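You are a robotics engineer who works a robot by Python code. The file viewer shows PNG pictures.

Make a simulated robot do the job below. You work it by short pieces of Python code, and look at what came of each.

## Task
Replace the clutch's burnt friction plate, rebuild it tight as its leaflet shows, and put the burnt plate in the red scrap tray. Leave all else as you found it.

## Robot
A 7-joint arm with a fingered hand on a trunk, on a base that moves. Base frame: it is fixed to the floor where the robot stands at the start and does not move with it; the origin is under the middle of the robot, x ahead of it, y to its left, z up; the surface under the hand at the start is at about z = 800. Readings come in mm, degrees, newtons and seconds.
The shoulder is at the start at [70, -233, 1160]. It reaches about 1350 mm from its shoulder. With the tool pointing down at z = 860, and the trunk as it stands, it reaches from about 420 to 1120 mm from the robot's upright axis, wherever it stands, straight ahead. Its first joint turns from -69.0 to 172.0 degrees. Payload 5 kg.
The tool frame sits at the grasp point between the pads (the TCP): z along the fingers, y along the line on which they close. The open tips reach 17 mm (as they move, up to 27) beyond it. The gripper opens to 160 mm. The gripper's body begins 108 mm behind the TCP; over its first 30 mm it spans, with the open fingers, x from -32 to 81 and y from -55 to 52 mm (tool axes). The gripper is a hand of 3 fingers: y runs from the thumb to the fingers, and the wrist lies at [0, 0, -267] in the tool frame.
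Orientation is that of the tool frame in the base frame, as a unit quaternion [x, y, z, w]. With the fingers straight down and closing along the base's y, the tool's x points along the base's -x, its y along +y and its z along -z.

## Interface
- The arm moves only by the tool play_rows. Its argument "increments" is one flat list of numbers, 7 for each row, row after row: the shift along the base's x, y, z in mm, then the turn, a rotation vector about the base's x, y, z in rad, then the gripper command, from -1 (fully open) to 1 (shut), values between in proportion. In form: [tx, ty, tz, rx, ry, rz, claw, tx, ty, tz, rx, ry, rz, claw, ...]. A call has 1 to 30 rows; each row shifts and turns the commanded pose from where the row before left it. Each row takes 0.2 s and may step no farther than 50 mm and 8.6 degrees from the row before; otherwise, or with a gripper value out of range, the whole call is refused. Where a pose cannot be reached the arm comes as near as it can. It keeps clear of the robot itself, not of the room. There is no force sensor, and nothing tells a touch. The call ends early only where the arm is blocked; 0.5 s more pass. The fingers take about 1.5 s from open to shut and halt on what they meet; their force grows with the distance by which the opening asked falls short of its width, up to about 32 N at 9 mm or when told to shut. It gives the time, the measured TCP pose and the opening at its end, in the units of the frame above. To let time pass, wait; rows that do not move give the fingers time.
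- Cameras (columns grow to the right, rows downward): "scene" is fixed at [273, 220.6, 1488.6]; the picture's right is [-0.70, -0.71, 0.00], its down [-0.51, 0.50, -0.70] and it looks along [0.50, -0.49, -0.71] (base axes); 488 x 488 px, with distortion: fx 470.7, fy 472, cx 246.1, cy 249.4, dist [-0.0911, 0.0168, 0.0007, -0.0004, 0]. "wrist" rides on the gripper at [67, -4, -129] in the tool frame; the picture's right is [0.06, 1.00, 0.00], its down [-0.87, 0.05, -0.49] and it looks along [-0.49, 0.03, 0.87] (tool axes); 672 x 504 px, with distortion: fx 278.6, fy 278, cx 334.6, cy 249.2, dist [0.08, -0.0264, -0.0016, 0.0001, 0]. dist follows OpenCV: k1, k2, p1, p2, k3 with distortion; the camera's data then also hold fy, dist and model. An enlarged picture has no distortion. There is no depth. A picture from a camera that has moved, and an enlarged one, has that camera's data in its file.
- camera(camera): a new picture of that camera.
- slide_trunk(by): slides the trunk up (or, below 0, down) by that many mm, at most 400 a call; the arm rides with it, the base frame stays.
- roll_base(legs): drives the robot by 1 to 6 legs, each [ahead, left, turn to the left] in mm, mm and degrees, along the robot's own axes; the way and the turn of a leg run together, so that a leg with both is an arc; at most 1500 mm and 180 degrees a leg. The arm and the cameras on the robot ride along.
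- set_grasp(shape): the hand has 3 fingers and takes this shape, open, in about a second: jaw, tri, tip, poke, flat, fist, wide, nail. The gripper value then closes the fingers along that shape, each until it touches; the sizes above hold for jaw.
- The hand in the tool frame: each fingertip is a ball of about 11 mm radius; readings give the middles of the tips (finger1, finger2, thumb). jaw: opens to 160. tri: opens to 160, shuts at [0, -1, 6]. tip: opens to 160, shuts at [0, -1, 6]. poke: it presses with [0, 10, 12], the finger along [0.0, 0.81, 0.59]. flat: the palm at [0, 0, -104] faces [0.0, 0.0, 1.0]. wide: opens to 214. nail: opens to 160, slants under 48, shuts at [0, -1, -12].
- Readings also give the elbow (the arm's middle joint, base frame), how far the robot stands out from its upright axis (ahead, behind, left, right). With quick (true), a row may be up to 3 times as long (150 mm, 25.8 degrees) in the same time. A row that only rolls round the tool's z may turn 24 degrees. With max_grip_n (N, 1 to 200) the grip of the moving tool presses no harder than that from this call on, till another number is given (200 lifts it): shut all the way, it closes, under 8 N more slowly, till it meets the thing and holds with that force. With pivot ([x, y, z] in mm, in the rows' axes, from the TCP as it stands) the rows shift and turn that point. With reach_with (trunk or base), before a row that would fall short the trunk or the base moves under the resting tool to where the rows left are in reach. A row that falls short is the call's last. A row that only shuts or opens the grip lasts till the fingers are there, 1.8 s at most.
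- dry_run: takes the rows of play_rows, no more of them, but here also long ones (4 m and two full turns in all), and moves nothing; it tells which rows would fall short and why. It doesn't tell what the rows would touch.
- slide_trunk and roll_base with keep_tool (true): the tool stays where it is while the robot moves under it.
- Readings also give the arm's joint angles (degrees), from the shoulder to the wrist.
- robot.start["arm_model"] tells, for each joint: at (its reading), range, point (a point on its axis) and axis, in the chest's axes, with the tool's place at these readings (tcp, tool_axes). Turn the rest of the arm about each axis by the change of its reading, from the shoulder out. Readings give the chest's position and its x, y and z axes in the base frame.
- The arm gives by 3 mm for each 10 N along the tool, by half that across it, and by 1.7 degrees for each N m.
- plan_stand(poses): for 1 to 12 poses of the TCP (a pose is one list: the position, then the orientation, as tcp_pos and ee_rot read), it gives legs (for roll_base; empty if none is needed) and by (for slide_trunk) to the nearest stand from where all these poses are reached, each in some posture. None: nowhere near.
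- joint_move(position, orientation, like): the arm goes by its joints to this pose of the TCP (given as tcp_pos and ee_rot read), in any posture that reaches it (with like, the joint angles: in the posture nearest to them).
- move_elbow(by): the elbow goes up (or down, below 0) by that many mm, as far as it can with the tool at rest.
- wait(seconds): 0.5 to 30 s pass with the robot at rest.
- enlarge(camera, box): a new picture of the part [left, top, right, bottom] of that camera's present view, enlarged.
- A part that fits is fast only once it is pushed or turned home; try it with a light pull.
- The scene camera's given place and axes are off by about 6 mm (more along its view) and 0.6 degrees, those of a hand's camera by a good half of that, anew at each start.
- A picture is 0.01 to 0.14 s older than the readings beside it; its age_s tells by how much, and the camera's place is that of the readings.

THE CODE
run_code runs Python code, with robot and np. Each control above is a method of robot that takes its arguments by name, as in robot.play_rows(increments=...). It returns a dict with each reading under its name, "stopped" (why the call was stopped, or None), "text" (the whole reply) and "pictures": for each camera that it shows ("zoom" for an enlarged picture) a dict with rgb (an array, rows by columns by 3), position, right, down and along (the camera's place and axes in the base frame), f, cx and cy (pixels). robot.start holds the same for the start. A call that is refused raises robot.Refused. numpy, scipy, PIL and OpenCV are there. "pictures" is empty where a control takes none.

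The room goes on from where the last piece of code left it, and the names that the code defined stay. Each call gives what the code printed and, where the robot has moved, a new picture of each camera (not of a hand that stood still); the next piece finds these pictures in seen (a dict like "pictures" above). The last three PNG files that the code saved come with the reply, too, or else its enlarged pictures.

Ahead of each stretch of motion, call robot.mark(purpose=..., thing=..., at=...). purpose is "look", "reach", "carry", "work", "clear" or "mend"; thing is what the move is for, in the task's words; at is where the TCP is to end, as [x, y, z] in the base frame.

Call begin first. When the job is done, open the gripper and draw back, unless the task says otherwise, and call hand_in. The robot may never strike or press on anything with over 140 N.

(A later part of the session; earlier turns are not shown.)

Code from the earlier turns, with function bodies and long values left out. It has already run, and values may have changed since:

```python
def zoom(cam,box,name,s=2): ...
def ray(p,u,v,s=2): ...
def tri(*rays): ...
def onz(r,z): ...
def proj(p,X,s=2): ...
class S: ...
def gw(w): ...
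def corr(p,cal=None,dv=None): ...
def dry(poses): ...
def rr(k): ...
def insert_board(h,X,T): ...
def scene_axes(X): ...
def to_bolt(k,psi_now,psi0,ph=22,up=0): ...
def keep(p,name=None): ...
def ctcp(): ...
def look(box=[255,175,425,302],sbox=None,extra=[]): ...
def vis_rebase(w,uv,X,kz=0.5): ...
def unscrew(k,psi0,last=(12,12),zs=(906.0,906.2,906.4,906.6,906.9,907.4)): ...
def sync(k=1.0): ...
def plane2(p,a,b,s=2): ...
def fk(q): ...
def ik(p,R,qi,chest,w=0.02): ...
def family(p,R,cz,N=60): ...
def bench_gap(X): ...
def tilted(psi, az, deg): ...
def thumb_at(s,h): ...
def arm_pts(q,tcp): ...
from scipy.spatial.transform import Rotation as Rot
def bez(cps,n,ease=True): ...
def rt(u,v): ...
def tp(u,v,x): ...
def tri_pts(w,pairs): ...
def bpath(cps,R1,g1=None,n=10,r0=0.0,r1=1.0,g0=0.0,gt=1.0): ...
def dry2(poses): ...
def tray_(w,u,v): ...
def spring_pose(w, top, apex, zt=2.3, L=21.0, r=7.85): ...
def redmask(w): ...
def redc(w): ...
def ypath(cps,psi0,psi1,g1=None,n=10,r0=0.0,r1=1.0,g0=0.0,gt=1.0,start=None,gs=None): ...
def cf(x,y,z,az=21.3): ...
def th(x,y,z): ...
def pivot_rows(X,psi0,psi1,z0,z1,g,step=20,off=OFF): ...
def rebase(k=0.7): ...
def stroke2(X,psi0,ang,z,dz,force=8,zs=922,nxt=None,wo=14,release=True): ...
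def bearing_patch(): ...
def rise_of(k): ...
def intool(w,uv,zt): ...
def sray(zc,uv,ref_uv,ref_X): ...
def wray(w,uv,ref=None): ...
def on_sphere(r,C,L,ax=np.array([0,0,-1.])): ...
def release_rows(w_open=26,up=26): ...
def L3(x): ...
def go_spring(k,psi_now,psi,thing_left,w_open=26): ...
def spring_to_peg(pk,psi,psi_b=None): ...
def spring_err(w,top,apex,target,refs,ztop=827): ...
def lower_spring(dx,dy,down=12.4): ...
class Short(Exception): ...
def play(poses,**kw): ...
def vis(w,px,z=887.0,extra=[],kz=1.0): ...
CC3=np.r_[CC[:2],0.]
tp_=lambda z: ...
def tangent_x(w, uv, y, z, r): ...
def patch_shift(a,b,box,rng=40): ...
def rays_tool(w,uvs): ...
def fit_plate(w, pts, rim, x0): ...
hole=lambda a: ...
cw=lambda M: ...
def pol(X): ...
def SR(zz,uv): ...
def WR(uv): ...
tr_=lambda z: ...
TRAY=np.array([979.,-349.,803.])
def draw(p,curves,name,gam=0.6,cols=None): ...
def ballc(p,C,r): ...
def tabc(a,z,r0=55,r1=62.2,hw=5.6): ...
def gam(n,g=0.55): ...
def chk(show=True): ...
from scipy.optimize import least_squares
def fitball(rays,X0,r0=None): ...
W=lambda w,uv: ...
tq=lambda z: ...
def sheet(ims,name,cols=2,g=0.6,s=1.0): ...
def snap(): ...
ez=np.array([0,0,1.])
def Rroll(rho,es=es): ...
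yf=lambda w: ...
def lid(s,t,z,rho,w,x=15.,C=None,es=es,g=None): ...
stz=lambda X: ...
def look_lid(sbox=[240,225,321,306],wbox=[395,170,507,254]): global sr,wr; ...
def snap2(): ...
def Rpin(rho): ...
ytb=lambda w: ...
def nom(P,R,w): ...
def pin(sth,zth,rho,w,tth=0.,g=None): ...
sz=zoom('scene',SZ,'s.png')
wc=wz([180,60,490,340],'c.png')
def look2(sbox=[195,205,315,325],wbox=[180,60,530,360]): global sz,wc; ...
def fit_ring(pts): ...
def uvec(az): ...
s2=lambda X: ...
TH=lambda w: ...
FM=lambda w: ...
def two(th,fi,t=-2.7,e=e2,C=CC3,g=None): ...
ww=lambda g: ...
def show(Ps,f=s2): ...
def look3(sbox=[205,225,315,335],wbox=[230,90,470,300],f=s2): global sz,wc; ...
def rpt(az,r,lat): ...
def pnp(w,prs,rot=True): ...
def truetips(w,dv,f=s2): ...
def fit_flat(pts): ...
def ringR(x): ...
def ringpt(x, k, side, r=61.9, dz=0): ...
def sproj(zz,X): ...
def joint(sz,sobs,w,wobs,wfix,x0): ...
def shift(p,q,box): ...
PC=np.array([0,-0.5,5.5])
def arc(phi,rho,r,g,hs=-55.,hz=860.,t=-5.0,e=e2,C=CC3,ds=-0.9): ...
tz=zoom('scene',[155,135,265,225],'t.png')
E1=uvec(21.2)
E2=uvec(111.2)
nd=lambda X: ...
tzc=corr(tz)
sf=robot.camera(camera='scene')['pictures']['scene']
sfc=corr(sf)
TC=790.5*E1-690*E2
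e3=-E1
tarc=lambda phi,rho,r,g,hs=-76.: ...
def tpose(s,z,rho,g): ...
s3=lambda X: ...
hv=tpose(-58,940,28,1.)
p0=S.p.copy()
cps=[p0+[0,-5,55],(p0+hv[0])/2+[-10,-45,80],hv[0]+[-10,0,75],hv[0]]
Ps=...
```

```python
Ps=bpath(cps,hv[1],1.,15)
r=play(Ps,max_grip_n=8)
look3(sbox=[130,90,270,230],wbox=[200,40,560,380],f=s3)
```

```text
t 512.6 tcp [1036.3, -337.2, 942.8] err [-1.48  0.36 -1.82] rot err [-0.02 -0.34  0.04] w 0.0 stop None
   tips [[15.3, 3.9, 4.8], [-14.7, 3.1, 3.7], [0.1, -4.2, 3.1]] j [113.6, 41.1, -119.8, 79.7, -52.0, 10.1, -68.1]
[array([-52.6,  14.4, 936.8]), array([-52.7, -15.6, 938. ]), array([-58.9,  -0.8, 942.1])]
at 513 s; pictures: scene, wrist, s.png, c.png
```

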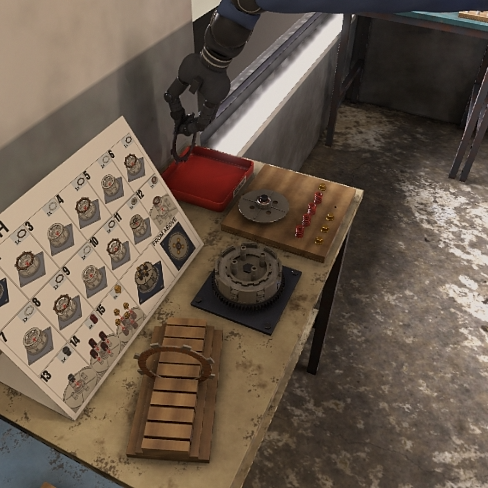

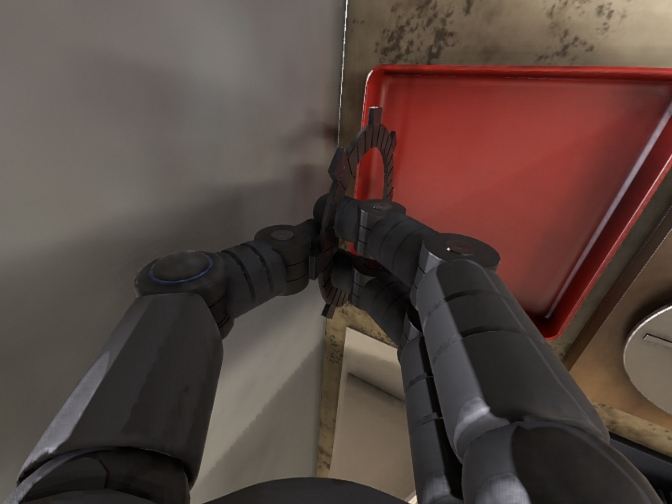

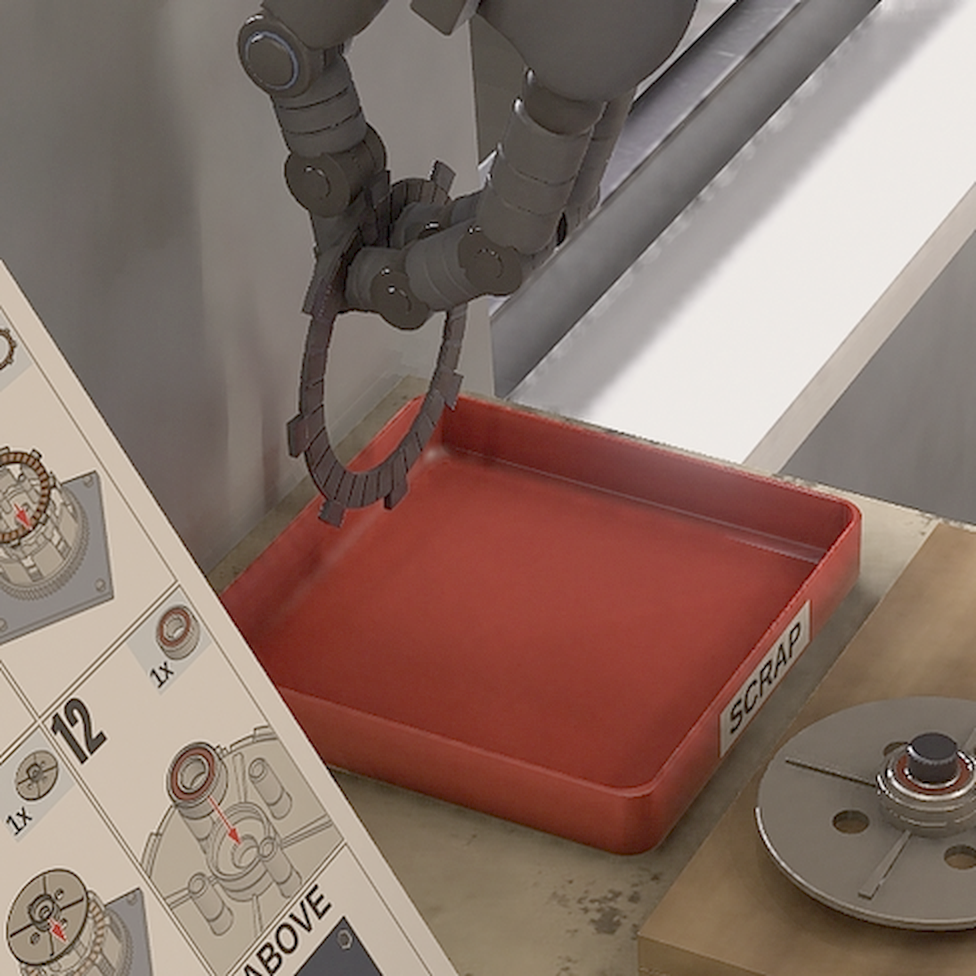

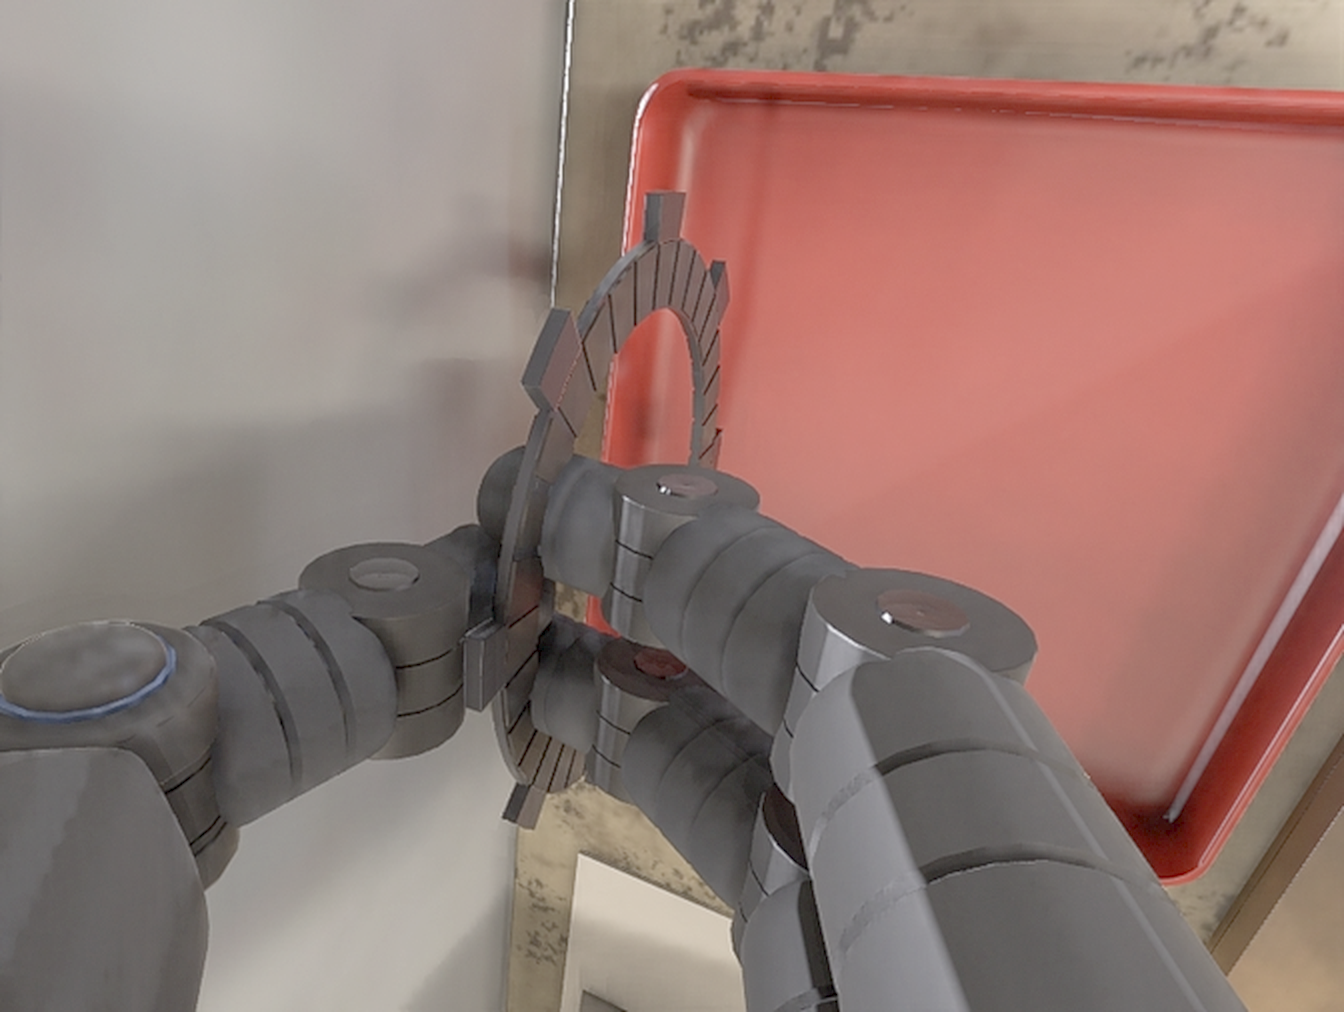

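```python
print([s3(onz(W(wc,u),826)) for u in [(637,120),(600,480),(590,620),(700,70),(1340,92),(1205,860),(1300,690),(1170,883)]])
t=tri(W(wc,(720,432)),ray(corr(sz),340,525)); print(s3(t[0]),t[1])
t=tri(W(wc,(720,263)),ray(corr(sz),400,505)); print(s3(t[0]),t[1])
t=tri(W(wc,(668,192)),ray(corr(sz),458,390)); print(s3(t[0]),t[1])
```

```text
[array([-89.2,  73.9, 826. ]), array([-90.1, -21.1, 826. ]), array([-88.9, -69.8, 826. ]), array([-74.4,  84.8, 826. ]), array([ 47.8,  84.1, 826. ]), array([ 89.6, -84.5, 826. ]), array([ 88.5, -31.7, 826. ]), array([ 85.5, -95.1, 826. ])]
[-64.2  -2.7 827.6] [9.32, 9.32]
[-71.8  40.1 809.1] [4.12, 4.12]
[-65.2  60.9 850.5] [4.34, 4.34]
at 513 s; pictures: none, as the robot has not moved
```

```python
tarc=lambda phi,rho,r,g,hs=-71.: arc(phi,rho,r,g,hs=hs,hz=803.,t=-4.,e=e3,C=TC,ds=0)
g3=gw(3.5)
Ps=[tarc(85,28,126,1.),tarc(85.5,28,108,1.),tarc(85,28,97,1.),tarc(79,27,94,1.),tarc(70,25,94,1.),tarc(60,21,95,1.),tarc(49,16,96,g3),tarc(38,11,97,g3),tarc(27,6,98,g3),tarc(17,2,99,g3),tarc(10.8,0,99,g3)]
pe,Re,_=Ps[-1]
Pr=[(pe,Re,gw(18)),(pe,Re,gw(34)),(pe,Re,gw(52)),(pe,Re,gw(52))]
show(Ps+Pr,s3); dry(Ps)
robot.mark(purpose='carry',thing='burnt friction plate',at=list(map(float,pe)))
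r=play(Ps+Pr,max_grip_n=8)
look3(sbox=[145,120,265,240],wbox=[160,40,520,380],f=s3)
```

```text
[1038.2 -333.1  933.1] w0.0 th [-69.9  -4.  934.4] fi [-50.1  -4.  922.7]
[1040.6 -332.2  915.3] w0.0 th [-72.4  -4.  916.5] fi [-52.6  -4.  904.8]
[1040.6 -332.2  904.3] w0.0 th [-72.5  -4.  905.5] fi [-52.6  -4.  893.8]
[1031.8 -335.6  899.9] w0.0 th [-63.1  -4.  900.9] fi [-43.   -4.  889.6]
[1018.7 -340.7  896.1] w0.0 th [-49.1  -4.  896.6] fi [-28.6  -4.  886. ]
[1004.7 -346.1  890.2] w0.0 th [-34.1  -4.  889.9] fi [-12.9  -4.  880.7]
[ 990.7 -351.5  880.6] w3.5 th [-20.6  -4.  879.6] fi [  4.6  -4.  871.3]
[ 978.6 -356.2  868. ] w3.5 th [ -7.5  -4.  865.7] fi [ 18.3  -4.  859.7]
[ 968.9 -360.   852.9] w3.5 th [  3.2  -4.  849.4] fi [ 29.4  -4.  845.6]
[ 962.4 -362.5  837.4] w3.5 th [ 10.4  -4.  832.9] fi [ 36.9  -4.  831. ]
[ 960.1 -363.4  827.1] w3.5 th [ 13.   -4.  822.1] fi [ 39.5  -4.  821.1]
[ 960.1 -363.4  827.1] w18.0 th [  5.7  -4.  822.1] fi [ 46.7  -4.  821.1]
[ 960.1 -363.4  827.1] w34.0 th [ -2.3  -4.  822.1] fi [ 54.6  -4.  821.1]
[ 960.1 -363.4  827.1] w52.0 th [-11.3  -4.  822.1] fi [ 63.5  -4.  821.1]
[ 960.1 -363.4  827.1] w52.0 th [-11.3  -4.  822.1] fi [ 63.5  -4.  821.1]
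every row is in reach
fingertips at the last pose, as now bent (base frame): [[962.0, -379.0, 821.0], [951.0, -351.0, 822.0], [964.0, -362.0, 823.0]]
t 517.0 tcp [959.7, -362.7, 825.4] err [-0.44  0.68 -1.65] rot err [-0.06 -0.09 -0.01] w 50.2 stop None
   tips [[14.7, 36.1, 6.6], [-14.7, 36.0, 6.9], [0.3, -37.8, 5.8]] j [109.3, 30.2, -128.4, 68.1, -69.2, 25.3, -74.0]
[array([ 63. ,   9.9, 818.8]), array([ 62.9, -19.5, 818.4]), array([-10.9,  -4.5, 819.6])]
at 517 s; pictures: scene, wrist, s.png, c.png
```

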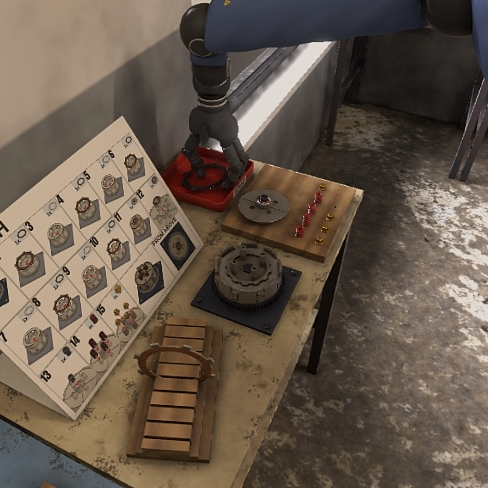

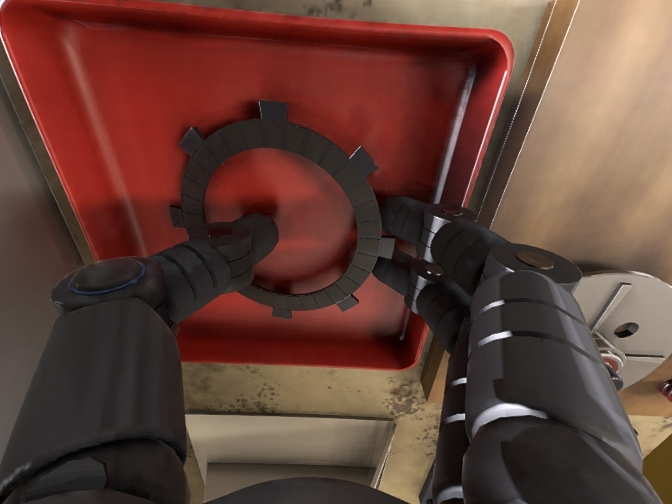

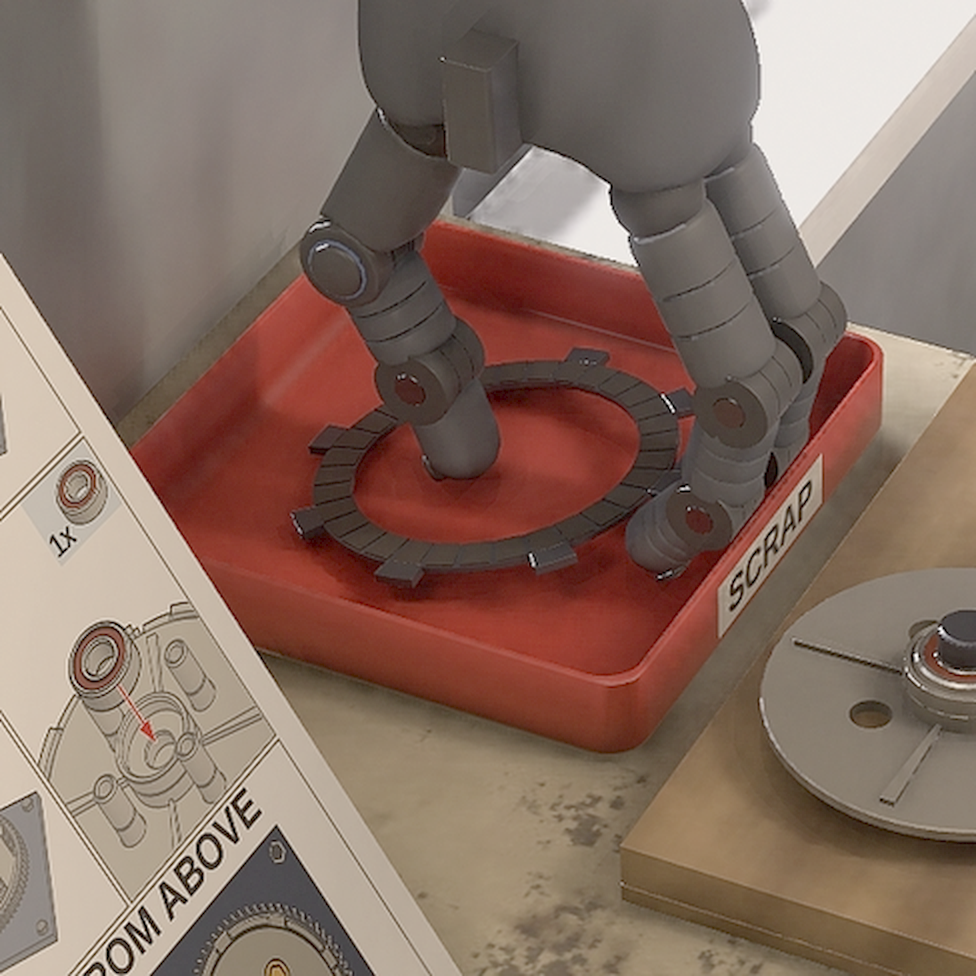

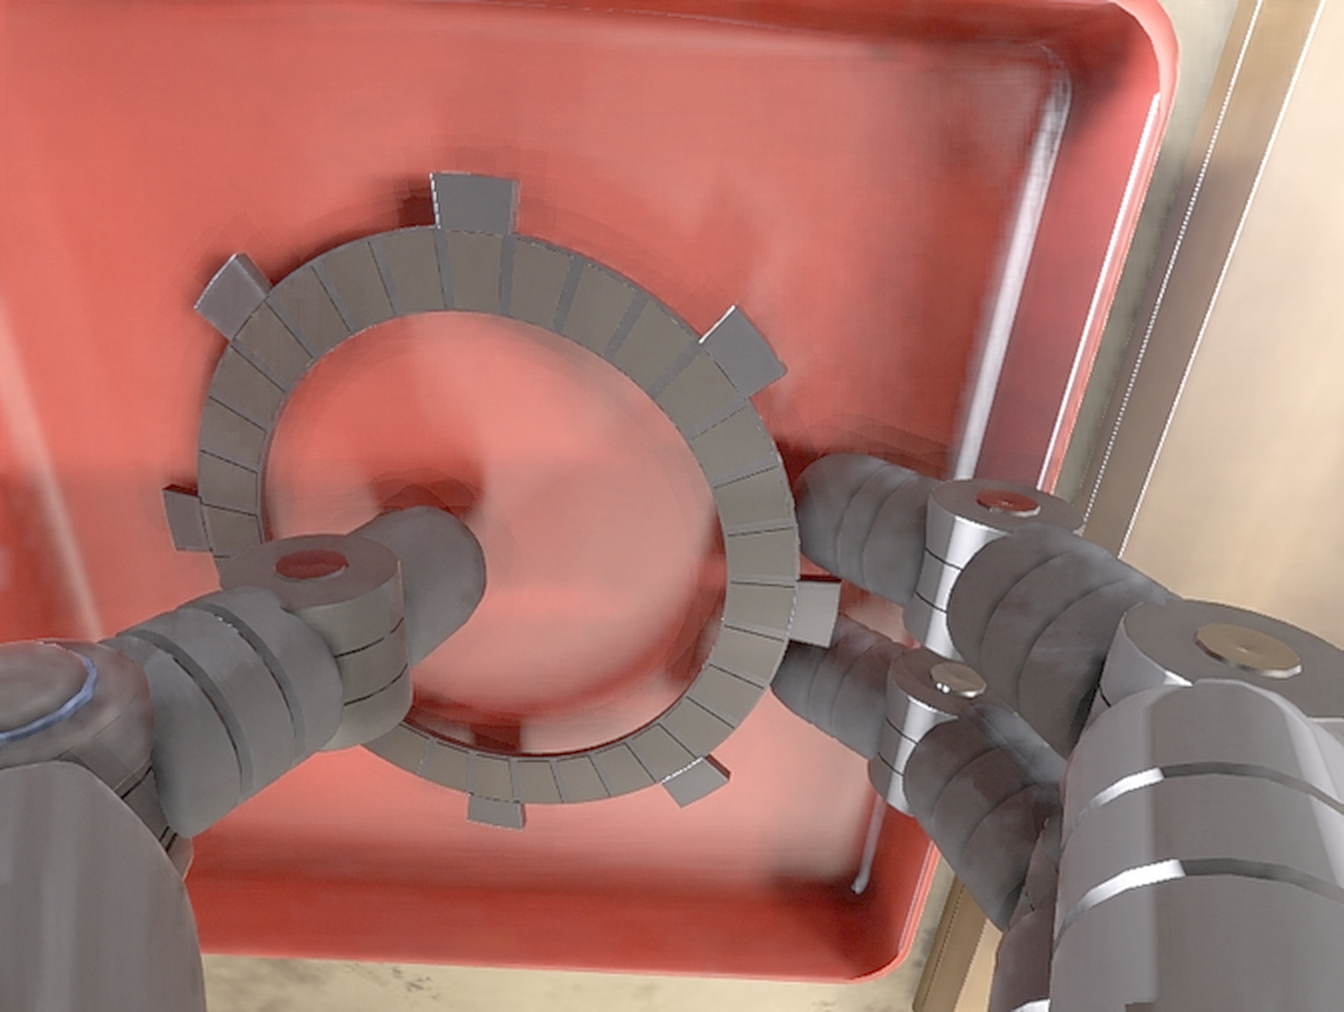

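```python
def tw(w,fs,fz,rho):
    R=Rroll(rho,e3); return (TC+fs*e3-4*np.cross(ez,e3)+fz*ez-R.apply(FM(w)),R,gw(w))
Ps=[tw(64,63.5,821,-0.5),tw(76,64,821,-1),tw(86,65,821,-1),tw(92,66,821,-1)]
show(Ps,s3)
robot.mark(purpose='clear',thing='burnt friction plate',at=list(map(float,Ps[-1][0])))
r=play(Ps,max_grip_n=8)
look3(sbox=[145,120,265,240],wbox=[160,40,520,380],f=s3)
```

```text
[ 965.7 -361.2  826.6] w64.0 th [-23.2  -4.  821.2] fi [ 63.5  -4.  821. ]
[ 970.8 -359.2  826.2] w76.0 th [-34.6  -4.  820.3] fi [ 64.  -4. 821.]
[ 974.5 -357.8  826.1] w86.0 th [-43.6  -4.  820.1] fi [ 65.  -4. 821.]
[ 976.3 -357.1  826. ] w92.0 th [-48.5  -4.  820. ] fi [ 66.  -4. 821.]
t 518.4 tcp [975.0, -360.4, 824.4] err [-1.35 -3.3  -1.61] rot err [-0.11 -0.2  -0.01] w 91.0 stop None
   tips [[14.9, 56.4, 5.7], [-15.2, 55.3, 5.8], [-0.2, -58.9, 5.0]] j [108.2, 27.3, -129.2, 63.2, -70.2, 27.7, -76.1]
[array([ 68.3,  13.5, 819.6]), array([ 67.2, -16.6, 819.4]), array([-47. ,  -1.6, 818.5])]
at 518 s; pictures: scene, wrist, s.png, c.png
```

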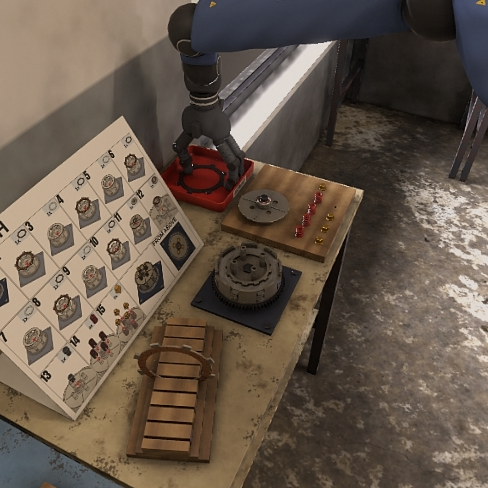

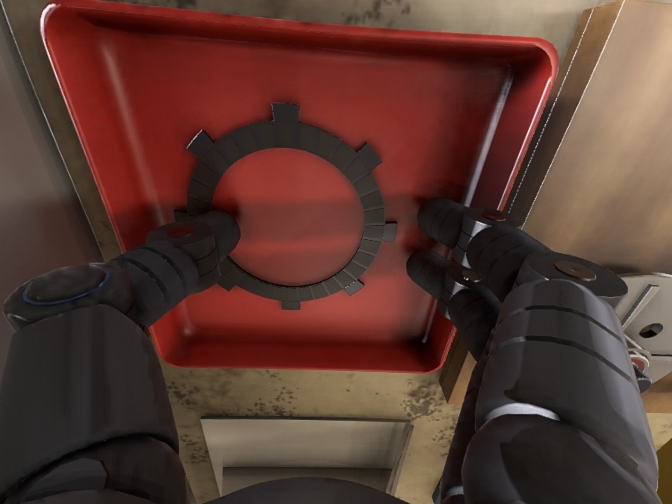

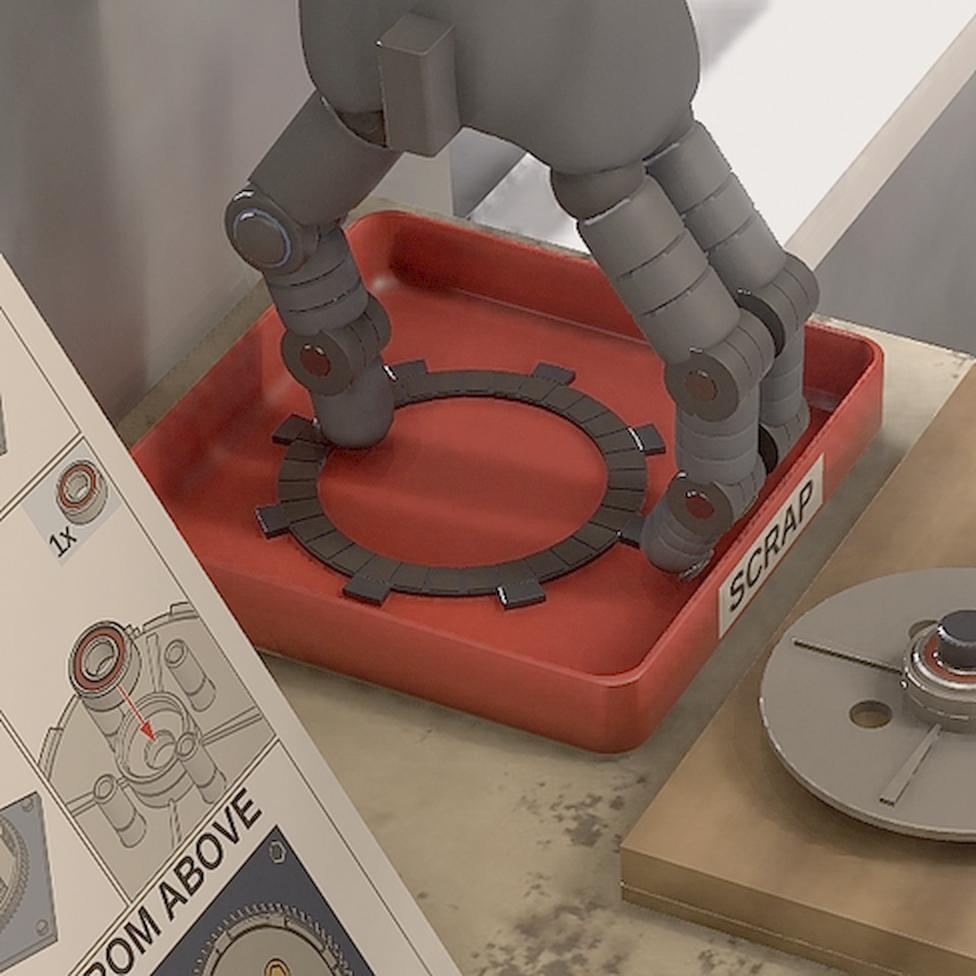

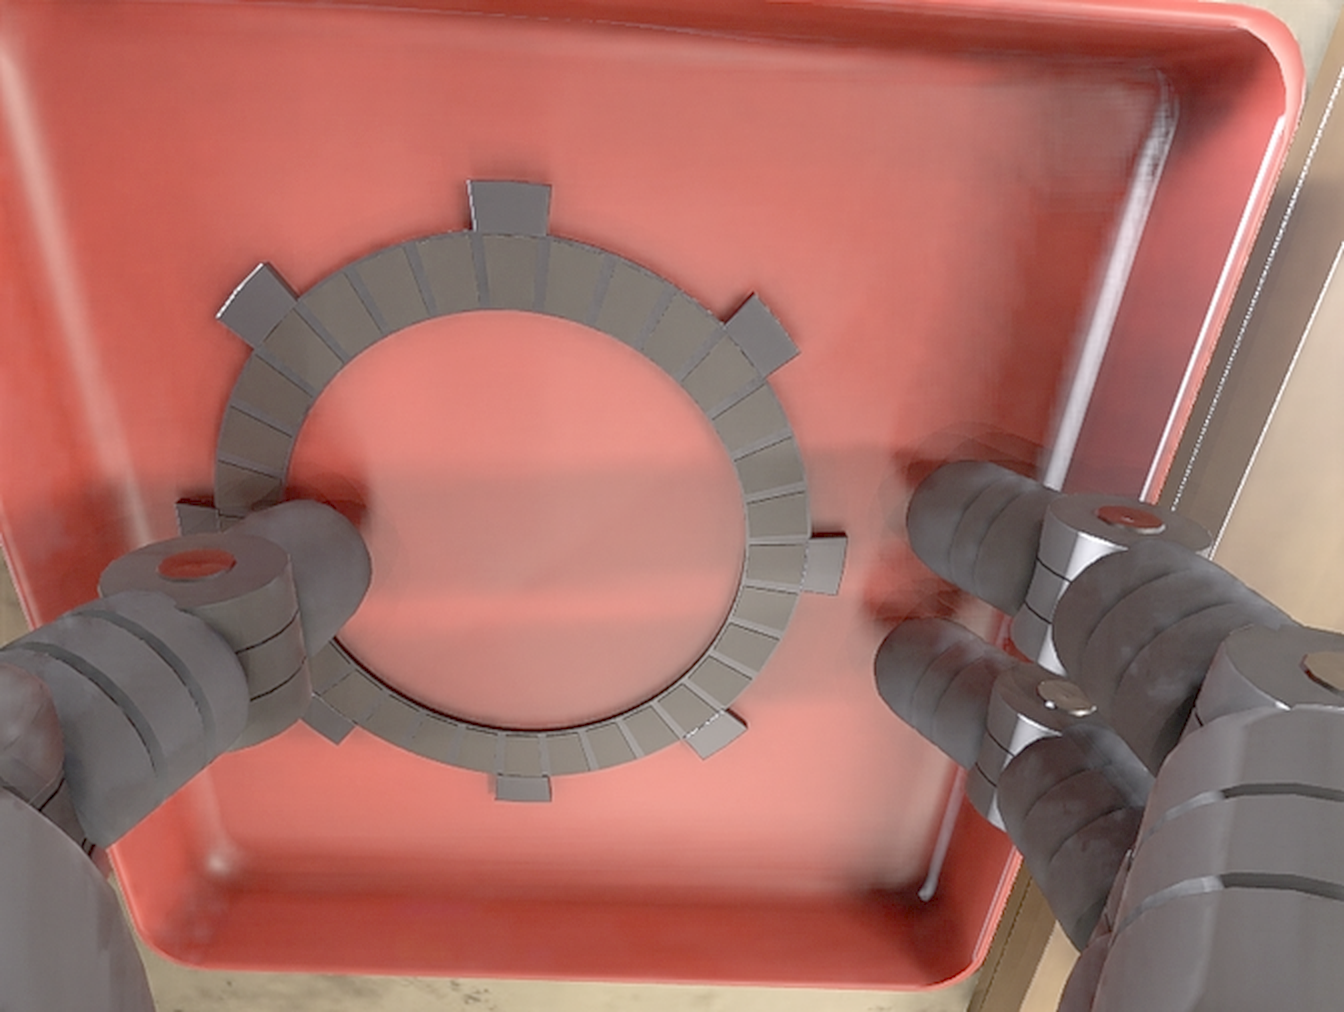

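```python
rz=zoom('scene',[130,318,230,418],'r.png'); gam('r.png')
cz=zoom('scene',[208,232,290,314],'s.png'); gam('s.png')
```

```text
at 518 s; pictures: r.png, s.png
```

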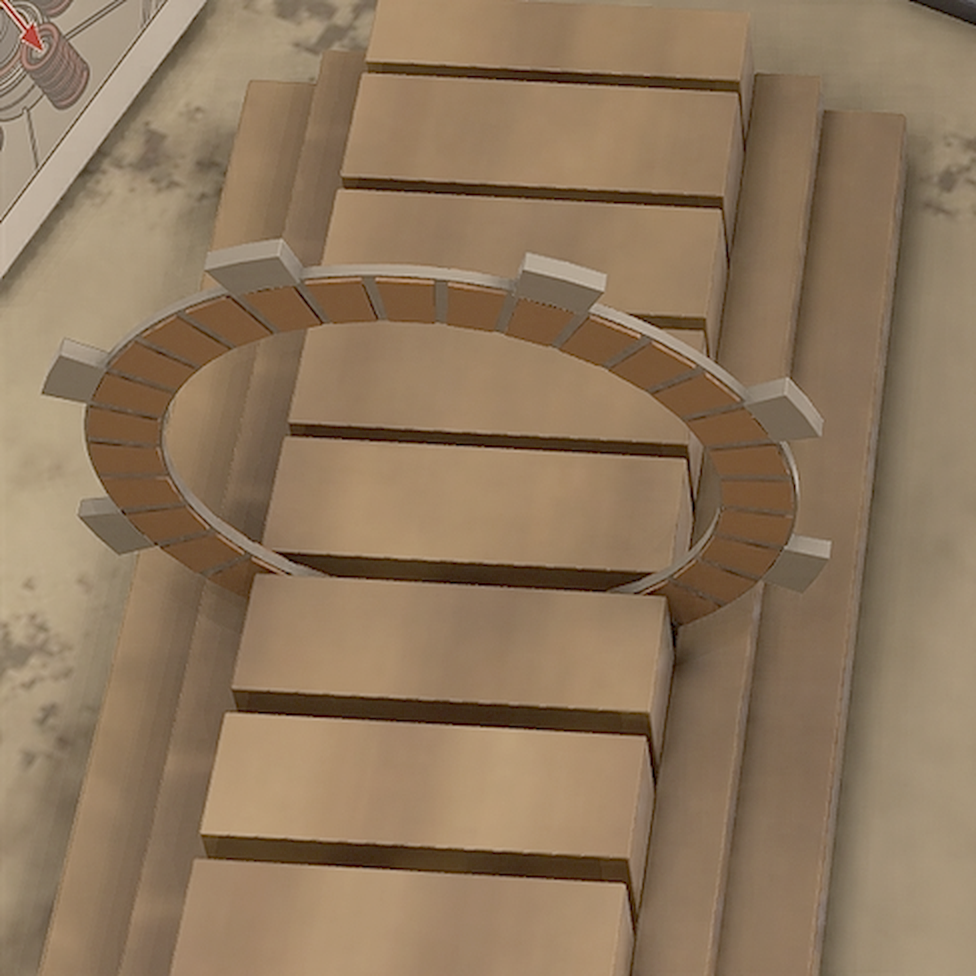

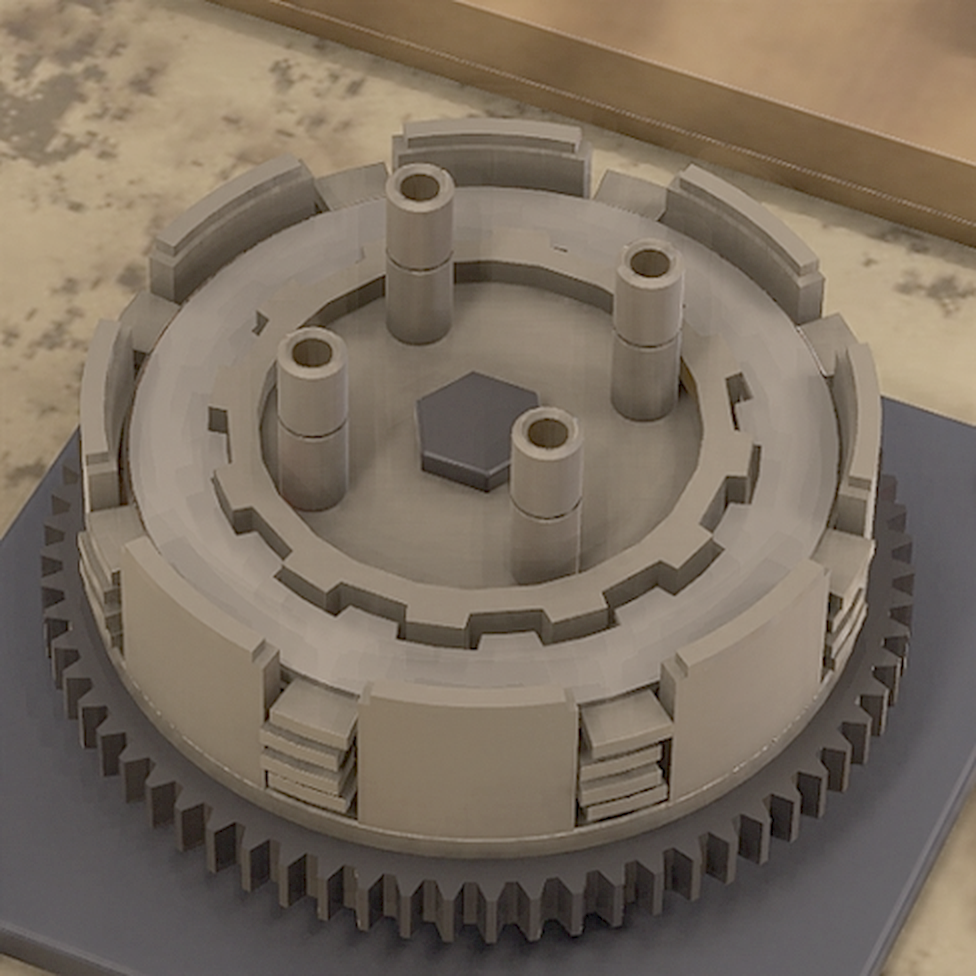

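```python
rzc=corr(rz)
# upright ring: x = centre(3), azimuth of face normal, lean, spin ; points given by angle from top (towards the robot side positive)
def upR(x):
    n=uvec(x[3]); h=np.cross(ez,n)      # h points to az+90 (robot side)
    R0_=Rot.from_matrix(np.array([ez,h,np.cross(ez,h)]).T)
    return Rot.from_rotvec(np.radians(x[4])*h)*R0_*Rot.from_euler('z',x[5],degrees=True)
def uppt(x,a,side,face=1,r=61.9):
    R=upR(x); nz=R.apply([0,0,1])@uvec(x[3])
    return x[:3]+R.apply(r*uvec(a)+6*side*uvec(a+90)+1.5*face*np.sign(nz)*ez)
robs=[((205,271),(-22.5,-1,1)),((281,257),(-22.5,1,1)),((523,270),(22.5,-1,1)),((604,291),(22.5,1,1)),((783,394),(67.5,-1,1)),((820,438),(67.5,1,1)),((830,556),(112.5,-1,1)),((803,592),(112.5,1,1)),((59,355),(-67.5,1,1)),((41,391),(-67.5,-1,1)),((78,514),(-112.5,1,1)),((117,554),(-112.5,-1,1)),((208,252),(-22.5,-1,-1)),((281,240),(-22.5,1,-1)),((526,253),(22.5,-1,-1)),((607,274),(22.5,1,-1))]
s=least_squares(lambda x: np.concatenate([proj(rzc,uppt(x,*k))[0]-np.array(u) for u,k in robs]),[600,30,870,132,0,0]); XN=s.x; print(np.round(XN,2),np.round(s.fun,1))
print('slot edges',[np.round(onz(ray(rzc,*u),840.5),1) for u in [(256,573),(667,596),(263,551),(678,572)]])
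```

```text
[603.24  34.44 872.23 132.25   0.34   0.24] [ 0.3 -1.  -4.4 -0.3  1.8  0.2 -1.   0.8  3.1  1.3 -0.5 -2.  -1.6  1.5 -0.8 -0.8  0.4  0.   0.1  1.6  0.4  1.1  0.7 -1.6  1.4  0.5 -0.5 -0.9  1.9 -0.4 -1.1
  0.1]
slot edges [array([626.2,  58.2, 840.5]), array([577.3,  13.8, 840.5]), array([628.6,  55. , 840.5]), array([579.3,   9.8, 840.5])]
at 518 s; pictures: none, as the robot has not moved
```

```python
def pickpose(x,r,g,dy=0.,dx=0.):
    R_=upR(x); u=R_.apply(uvec(22.5)); n=R_.apply([0,0,1]); n=n*np.sign(n@uvec(x[3]))
    R=Rot.from_matrix(np.array([np.cross(n,-u),n,-u]).T)
    return (x[:3]+r*u+R.apply([dx,dy,0]),R,g)
hp=pickpose(XN,100,gw(36)); print(hp[0],hp[1].apply([1,0,0]))
p0=S.p.copy(); ND=lambda n,d,z: n*E1+d*E2+z*ez
cps=[p0+[0,0,170],ND(620,-620,1060),ND(530,-330,1060),pickpose(XN,190,0)[0],hp[0]]
Ps=bpath(cps,hp[1],gw(36),19,r0=0.15,r1=0.9,g0=0.1,gt=0.6)
show(Ps,nd); dry(Ps); print(max(np.linalg.norm(Ps[i][0]-Ps[i-1][0]) for i in range(1,len(Ps))))
```

```text
[574.26   8.85 964.46] [-0.68 -0.62 -0.39]
[ 975.2 -357.   847.3] w92.0 th [ 838.  -685.5  841.3] fi [ 723.5 -685.5  842.3]
[ 970.3 -356.5  873.8] w91.4 th [ 833.3 -683.3  867.8] fi [ 719.4 -683.3  868.7]
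[ 959.5 -354.5  903. ] w85.5 th [ 821.  -677.9  897.1] fi [ 712.9 -677.2  897.8]
[ 941.3 -349.6  932.7] w79.6 th [ 802.9 -669.3  927.4] fi [ 700.8 -663.3  926.9]
[ 915.1 -340.1  960.8] w73.7 th [ 778.7 -654.   956.2] fi [ 683.1 -641.8  954.4]
[ 881.2 -324.3  985.8] w67.8 th [ 749.4 -630.1  981.8] fi [ 660.9 -611.6  978.9]
[ 841.1 -301.4 1006.7] w61.9 th [ 716.6 -597.3 1003.2] fi [ 635.7 -572.6  999.4]
[ 796.9 -271.4 1022.9] w56.0 th [ 682.2 -556.  1019.7] fi [ 609.7 -525.7 1015.2]
[ 751.4 -235.3 1034. ] w50.1 th [ 648.6 -508.2 1031. ] fi [ 584.8 -473.4 1026.2]
[ 707.4 -195.5 1040.3] w44.3 th [ 617.7 -456.7 1037.3] fi [ 562.7 -418.6 1032.6]
[ 667.4 -154.4 1042. ] w38.4 th [ 591.  -404.9 1038.9] fi [ 544.8 -365.  1034.5]
[ 633.5 -115.1 1039.6] w36.0 th [ 570.8 -357.5 1036.3] fi [ 530.6 -314.7 1032.3]
[ 606.9  -80.  1033.6] w36.0 th [ 556.6 -317.  1030.2] fi [ 520.8 -270.5 1026.5]
[ 588.   -50.8 1024.5] w36.0 th [ 547.5 -284.5 1020.9] fi [ 516.1 -234.8 1017.8]
[ 576.4  -28.1 1013.2] w36.0 th [ 542.9 -260.4 1009.3] fi [ 515.5 -208.3 1006.8]
[ 570.8  -11.8 1000.4] w36.0 th [ 541.9 -244.1  996.2] fi [ 518.1 -190.4  994.4]
[569.8  -1.1 987.2] w36.0 th [ 543.5 -234.4  982.7] fi [ 522.5 -179.4  981.4]
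[571.5   5.3 974.7] w36.0 th [ 547.3 -229.   970.3] fi [ 526.6 -174.   969. ]
[574.3   8.9 964.5] w36.0 th [ 551.2 -226.7  960. ] fi [ 530.4 -171.7  958.8]
every row is in reach
fingertips at the last pose, as now bent (base frame): [[527.0, 42.0, 952.0], [548.0, 61.0, 964.0], [614.0, -33.0, 960.0]]
59.73086422004168
at 518 s; pictures: scene, wrist
```

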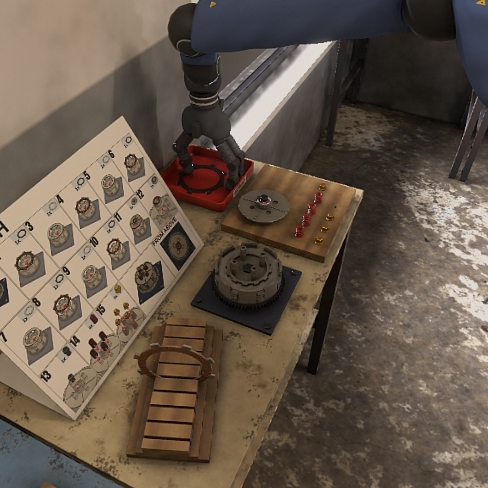

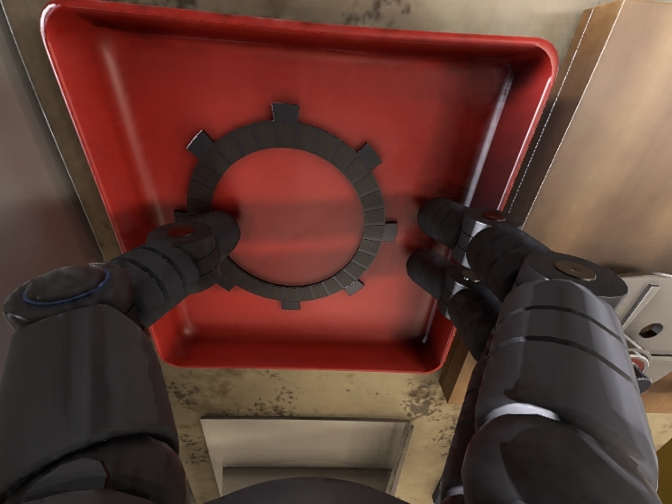

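```python
hp=pickpose(XN,88,gw(36)); cps[-1]=hp[0]
Ps=bpath(cps,hp[1],gw(36),19,r0=0.15,r1=0.9,g0=0.1,gt=0.6)
robot.mark(purpose='reach',thing='new friction plate',at=list(map(float,hp[0])))
r=play(Ps,quick=True,max_grip_n=8)
look3(sbox=[125,300,245,420],wbox=[240,120,430,330],f=lambda X: np.round(X,1))
```

```text
t 522.8 tcp [574.3, 10.0, 954.9] err [-3.43 -1.92  1.51] rot err [-0.01 -0.02 -0.09] w 35.6 stop None
   tips [[15.5, 28.9, 6.0], [-14.9, 28.3, 6.1], [0.2, -30.3, 5.1]] j [122.7, 30.0, -107.4, 137.3, -59.8, -2.3, 65.7]
[array([546.1,  23.3, 943.2]), array([567.2,  41.8, 954.9]), array([596. , -11.3, 950.3])]
at 523 s; pictures: scene, wrist, s.png, c.png
```

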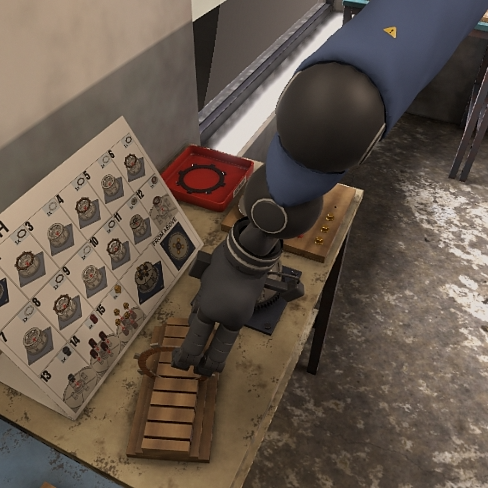

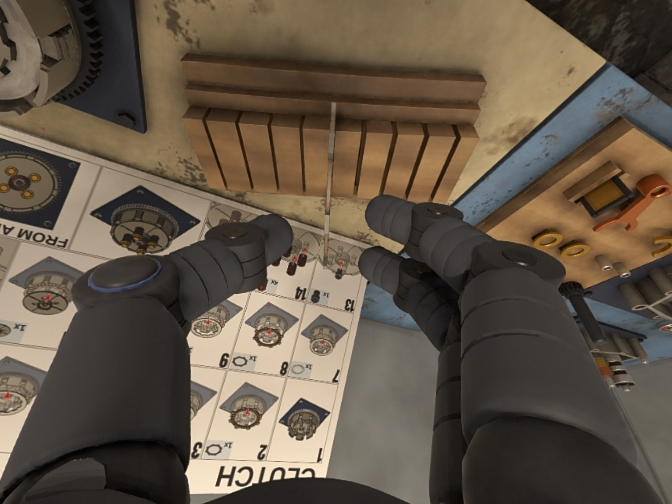

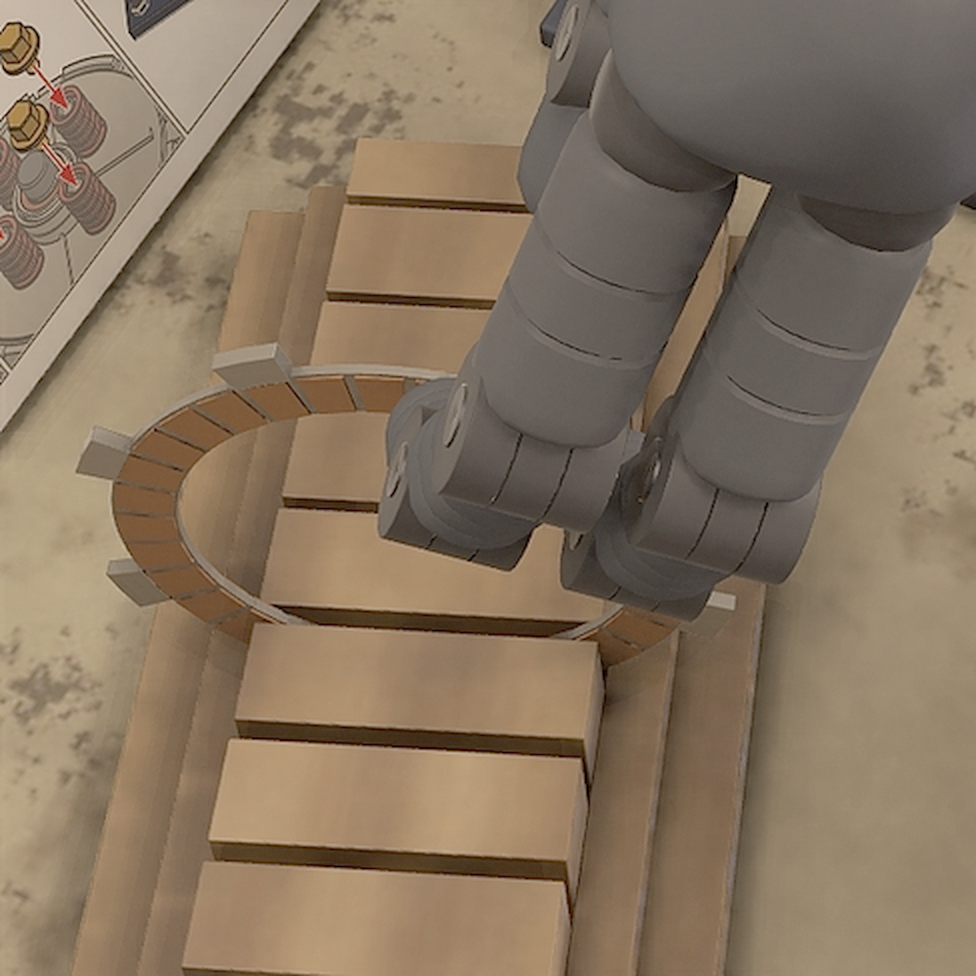

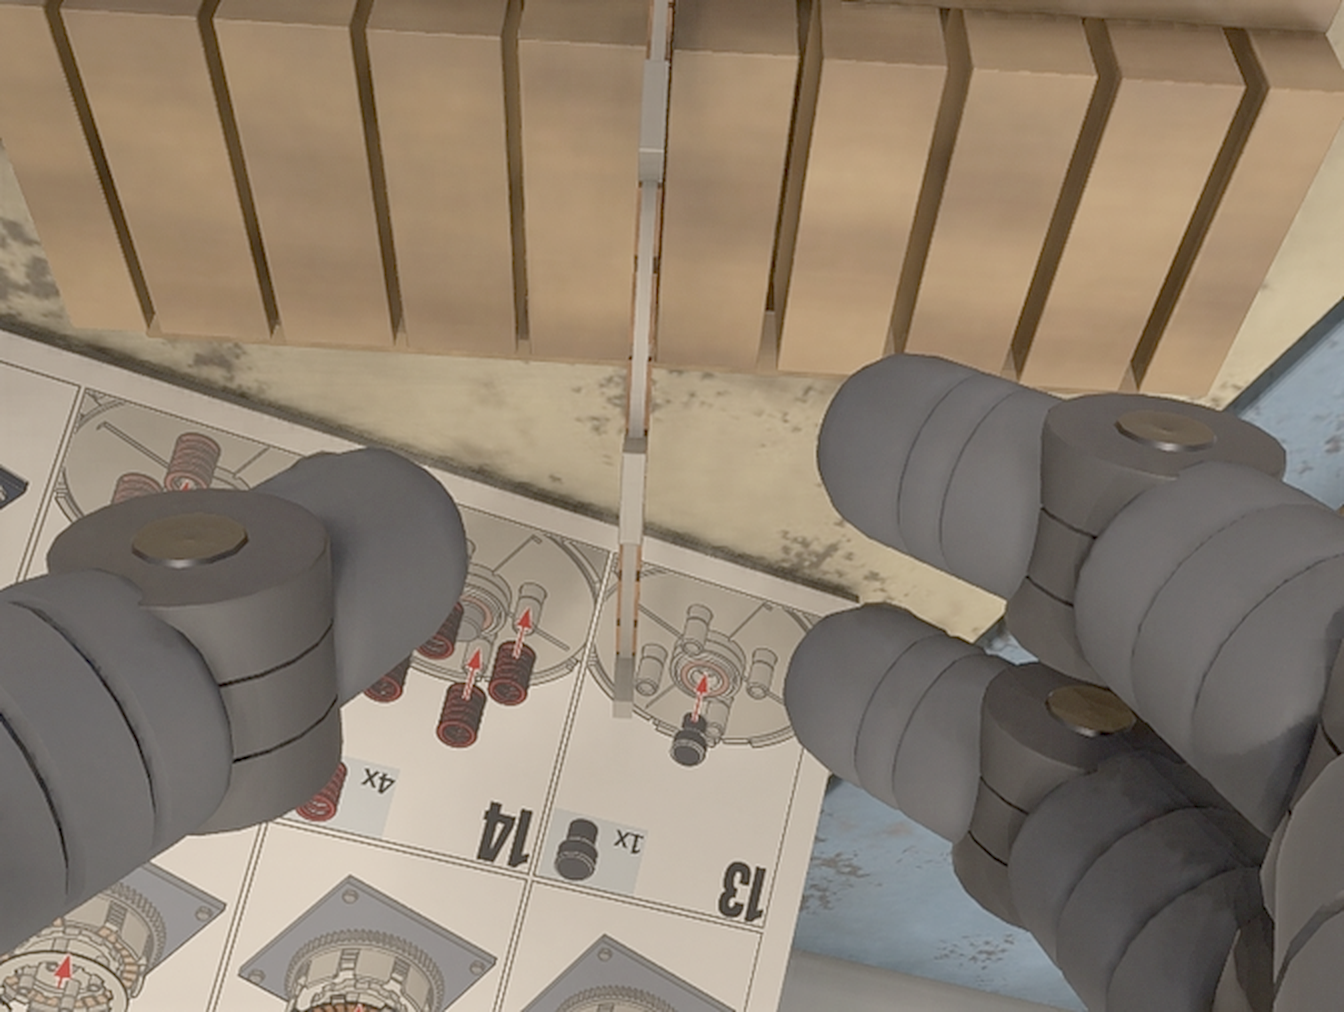

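```python
prs=[((656,60),uppt(XN,67.5,1,0)),((652,152),uppt(XN,67.5,-1,0)),((633,453),uppt(XN,22.5,1,0)),((629,543),uppt(XN,22.5,-1,0)),((623,701),uppt(XN,-22.5,1,0)),((622,717),uppt(XN,-22.5,-1,0))]
dv,res=pnp(wc,prs,rot=False); print(np.round(dv,2),res)
T=wc['tcp']+dv[:3]; print('true-cmd',np.round(T-S.p,1),'tool frame',np.round(S.R.inv().apply(T-S.p),1))
print('centre in tool',np.round(wc['Rt'].inv().apply(XN[:3]-T),1))
```

```text
[-1.07  1.59  0.93  0.    0.    0.  ] [-1.4  3.1 -1.9 -3.3  1.6  0.6  1.3 -1.9  0.1  1.1  0.6  0.8  0.   0.   0. ]
true-cmd [-2.2 -1.1  1. ] tool frame [ 1.8  0.7 -1.8]
centre in tool [-1.8 -0.7 89.8]
at 523 s; pictures: none, as the robot has not moved
```

```python
pk=lambda r,g: pickpose(XN,r-1.8,g,dy=-0.2,dx=-1.8)
Ps=[pk(74,gw(24)),pk(60,gw(16)),pk(53.5,gw(12)),pk(51.5,gw(10)),pk(51.5,1.0),pk(51.5,1.0),pk(51.5,1.0)]
robot.mark(purpose='reach',thing='new friction plate',at=list(map(float,Ps[-1][0])))
r=play(Ps,max_grip_n=8)
look3(sbox=[135,320,235,420],wbox=[260,130,410,310],f=lambda X: np.round(X,1))
```

```text
t 525.0 tcp [589.0, 21.9, 917.7] err [-1.19 -0.79 -1.07] rot err [ 0.09  0.04 -0.11] w 0.1 stop None
   tips [[14.8, 10.4, 7.9], [-15.8, 10.1, 6.4], [0.6, -11.3, 4.7]] j [118.8, 28.2, -108.9, 135.4, -59.3, -6.4, 64.2]
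[array([574.2,  22.5, 904.6]), array([594.9,  40.8, 917.9]), array([597.5,  14.4, 913.2])]
at 525 s; pictures: scene, wrist, s.png, c.png
```

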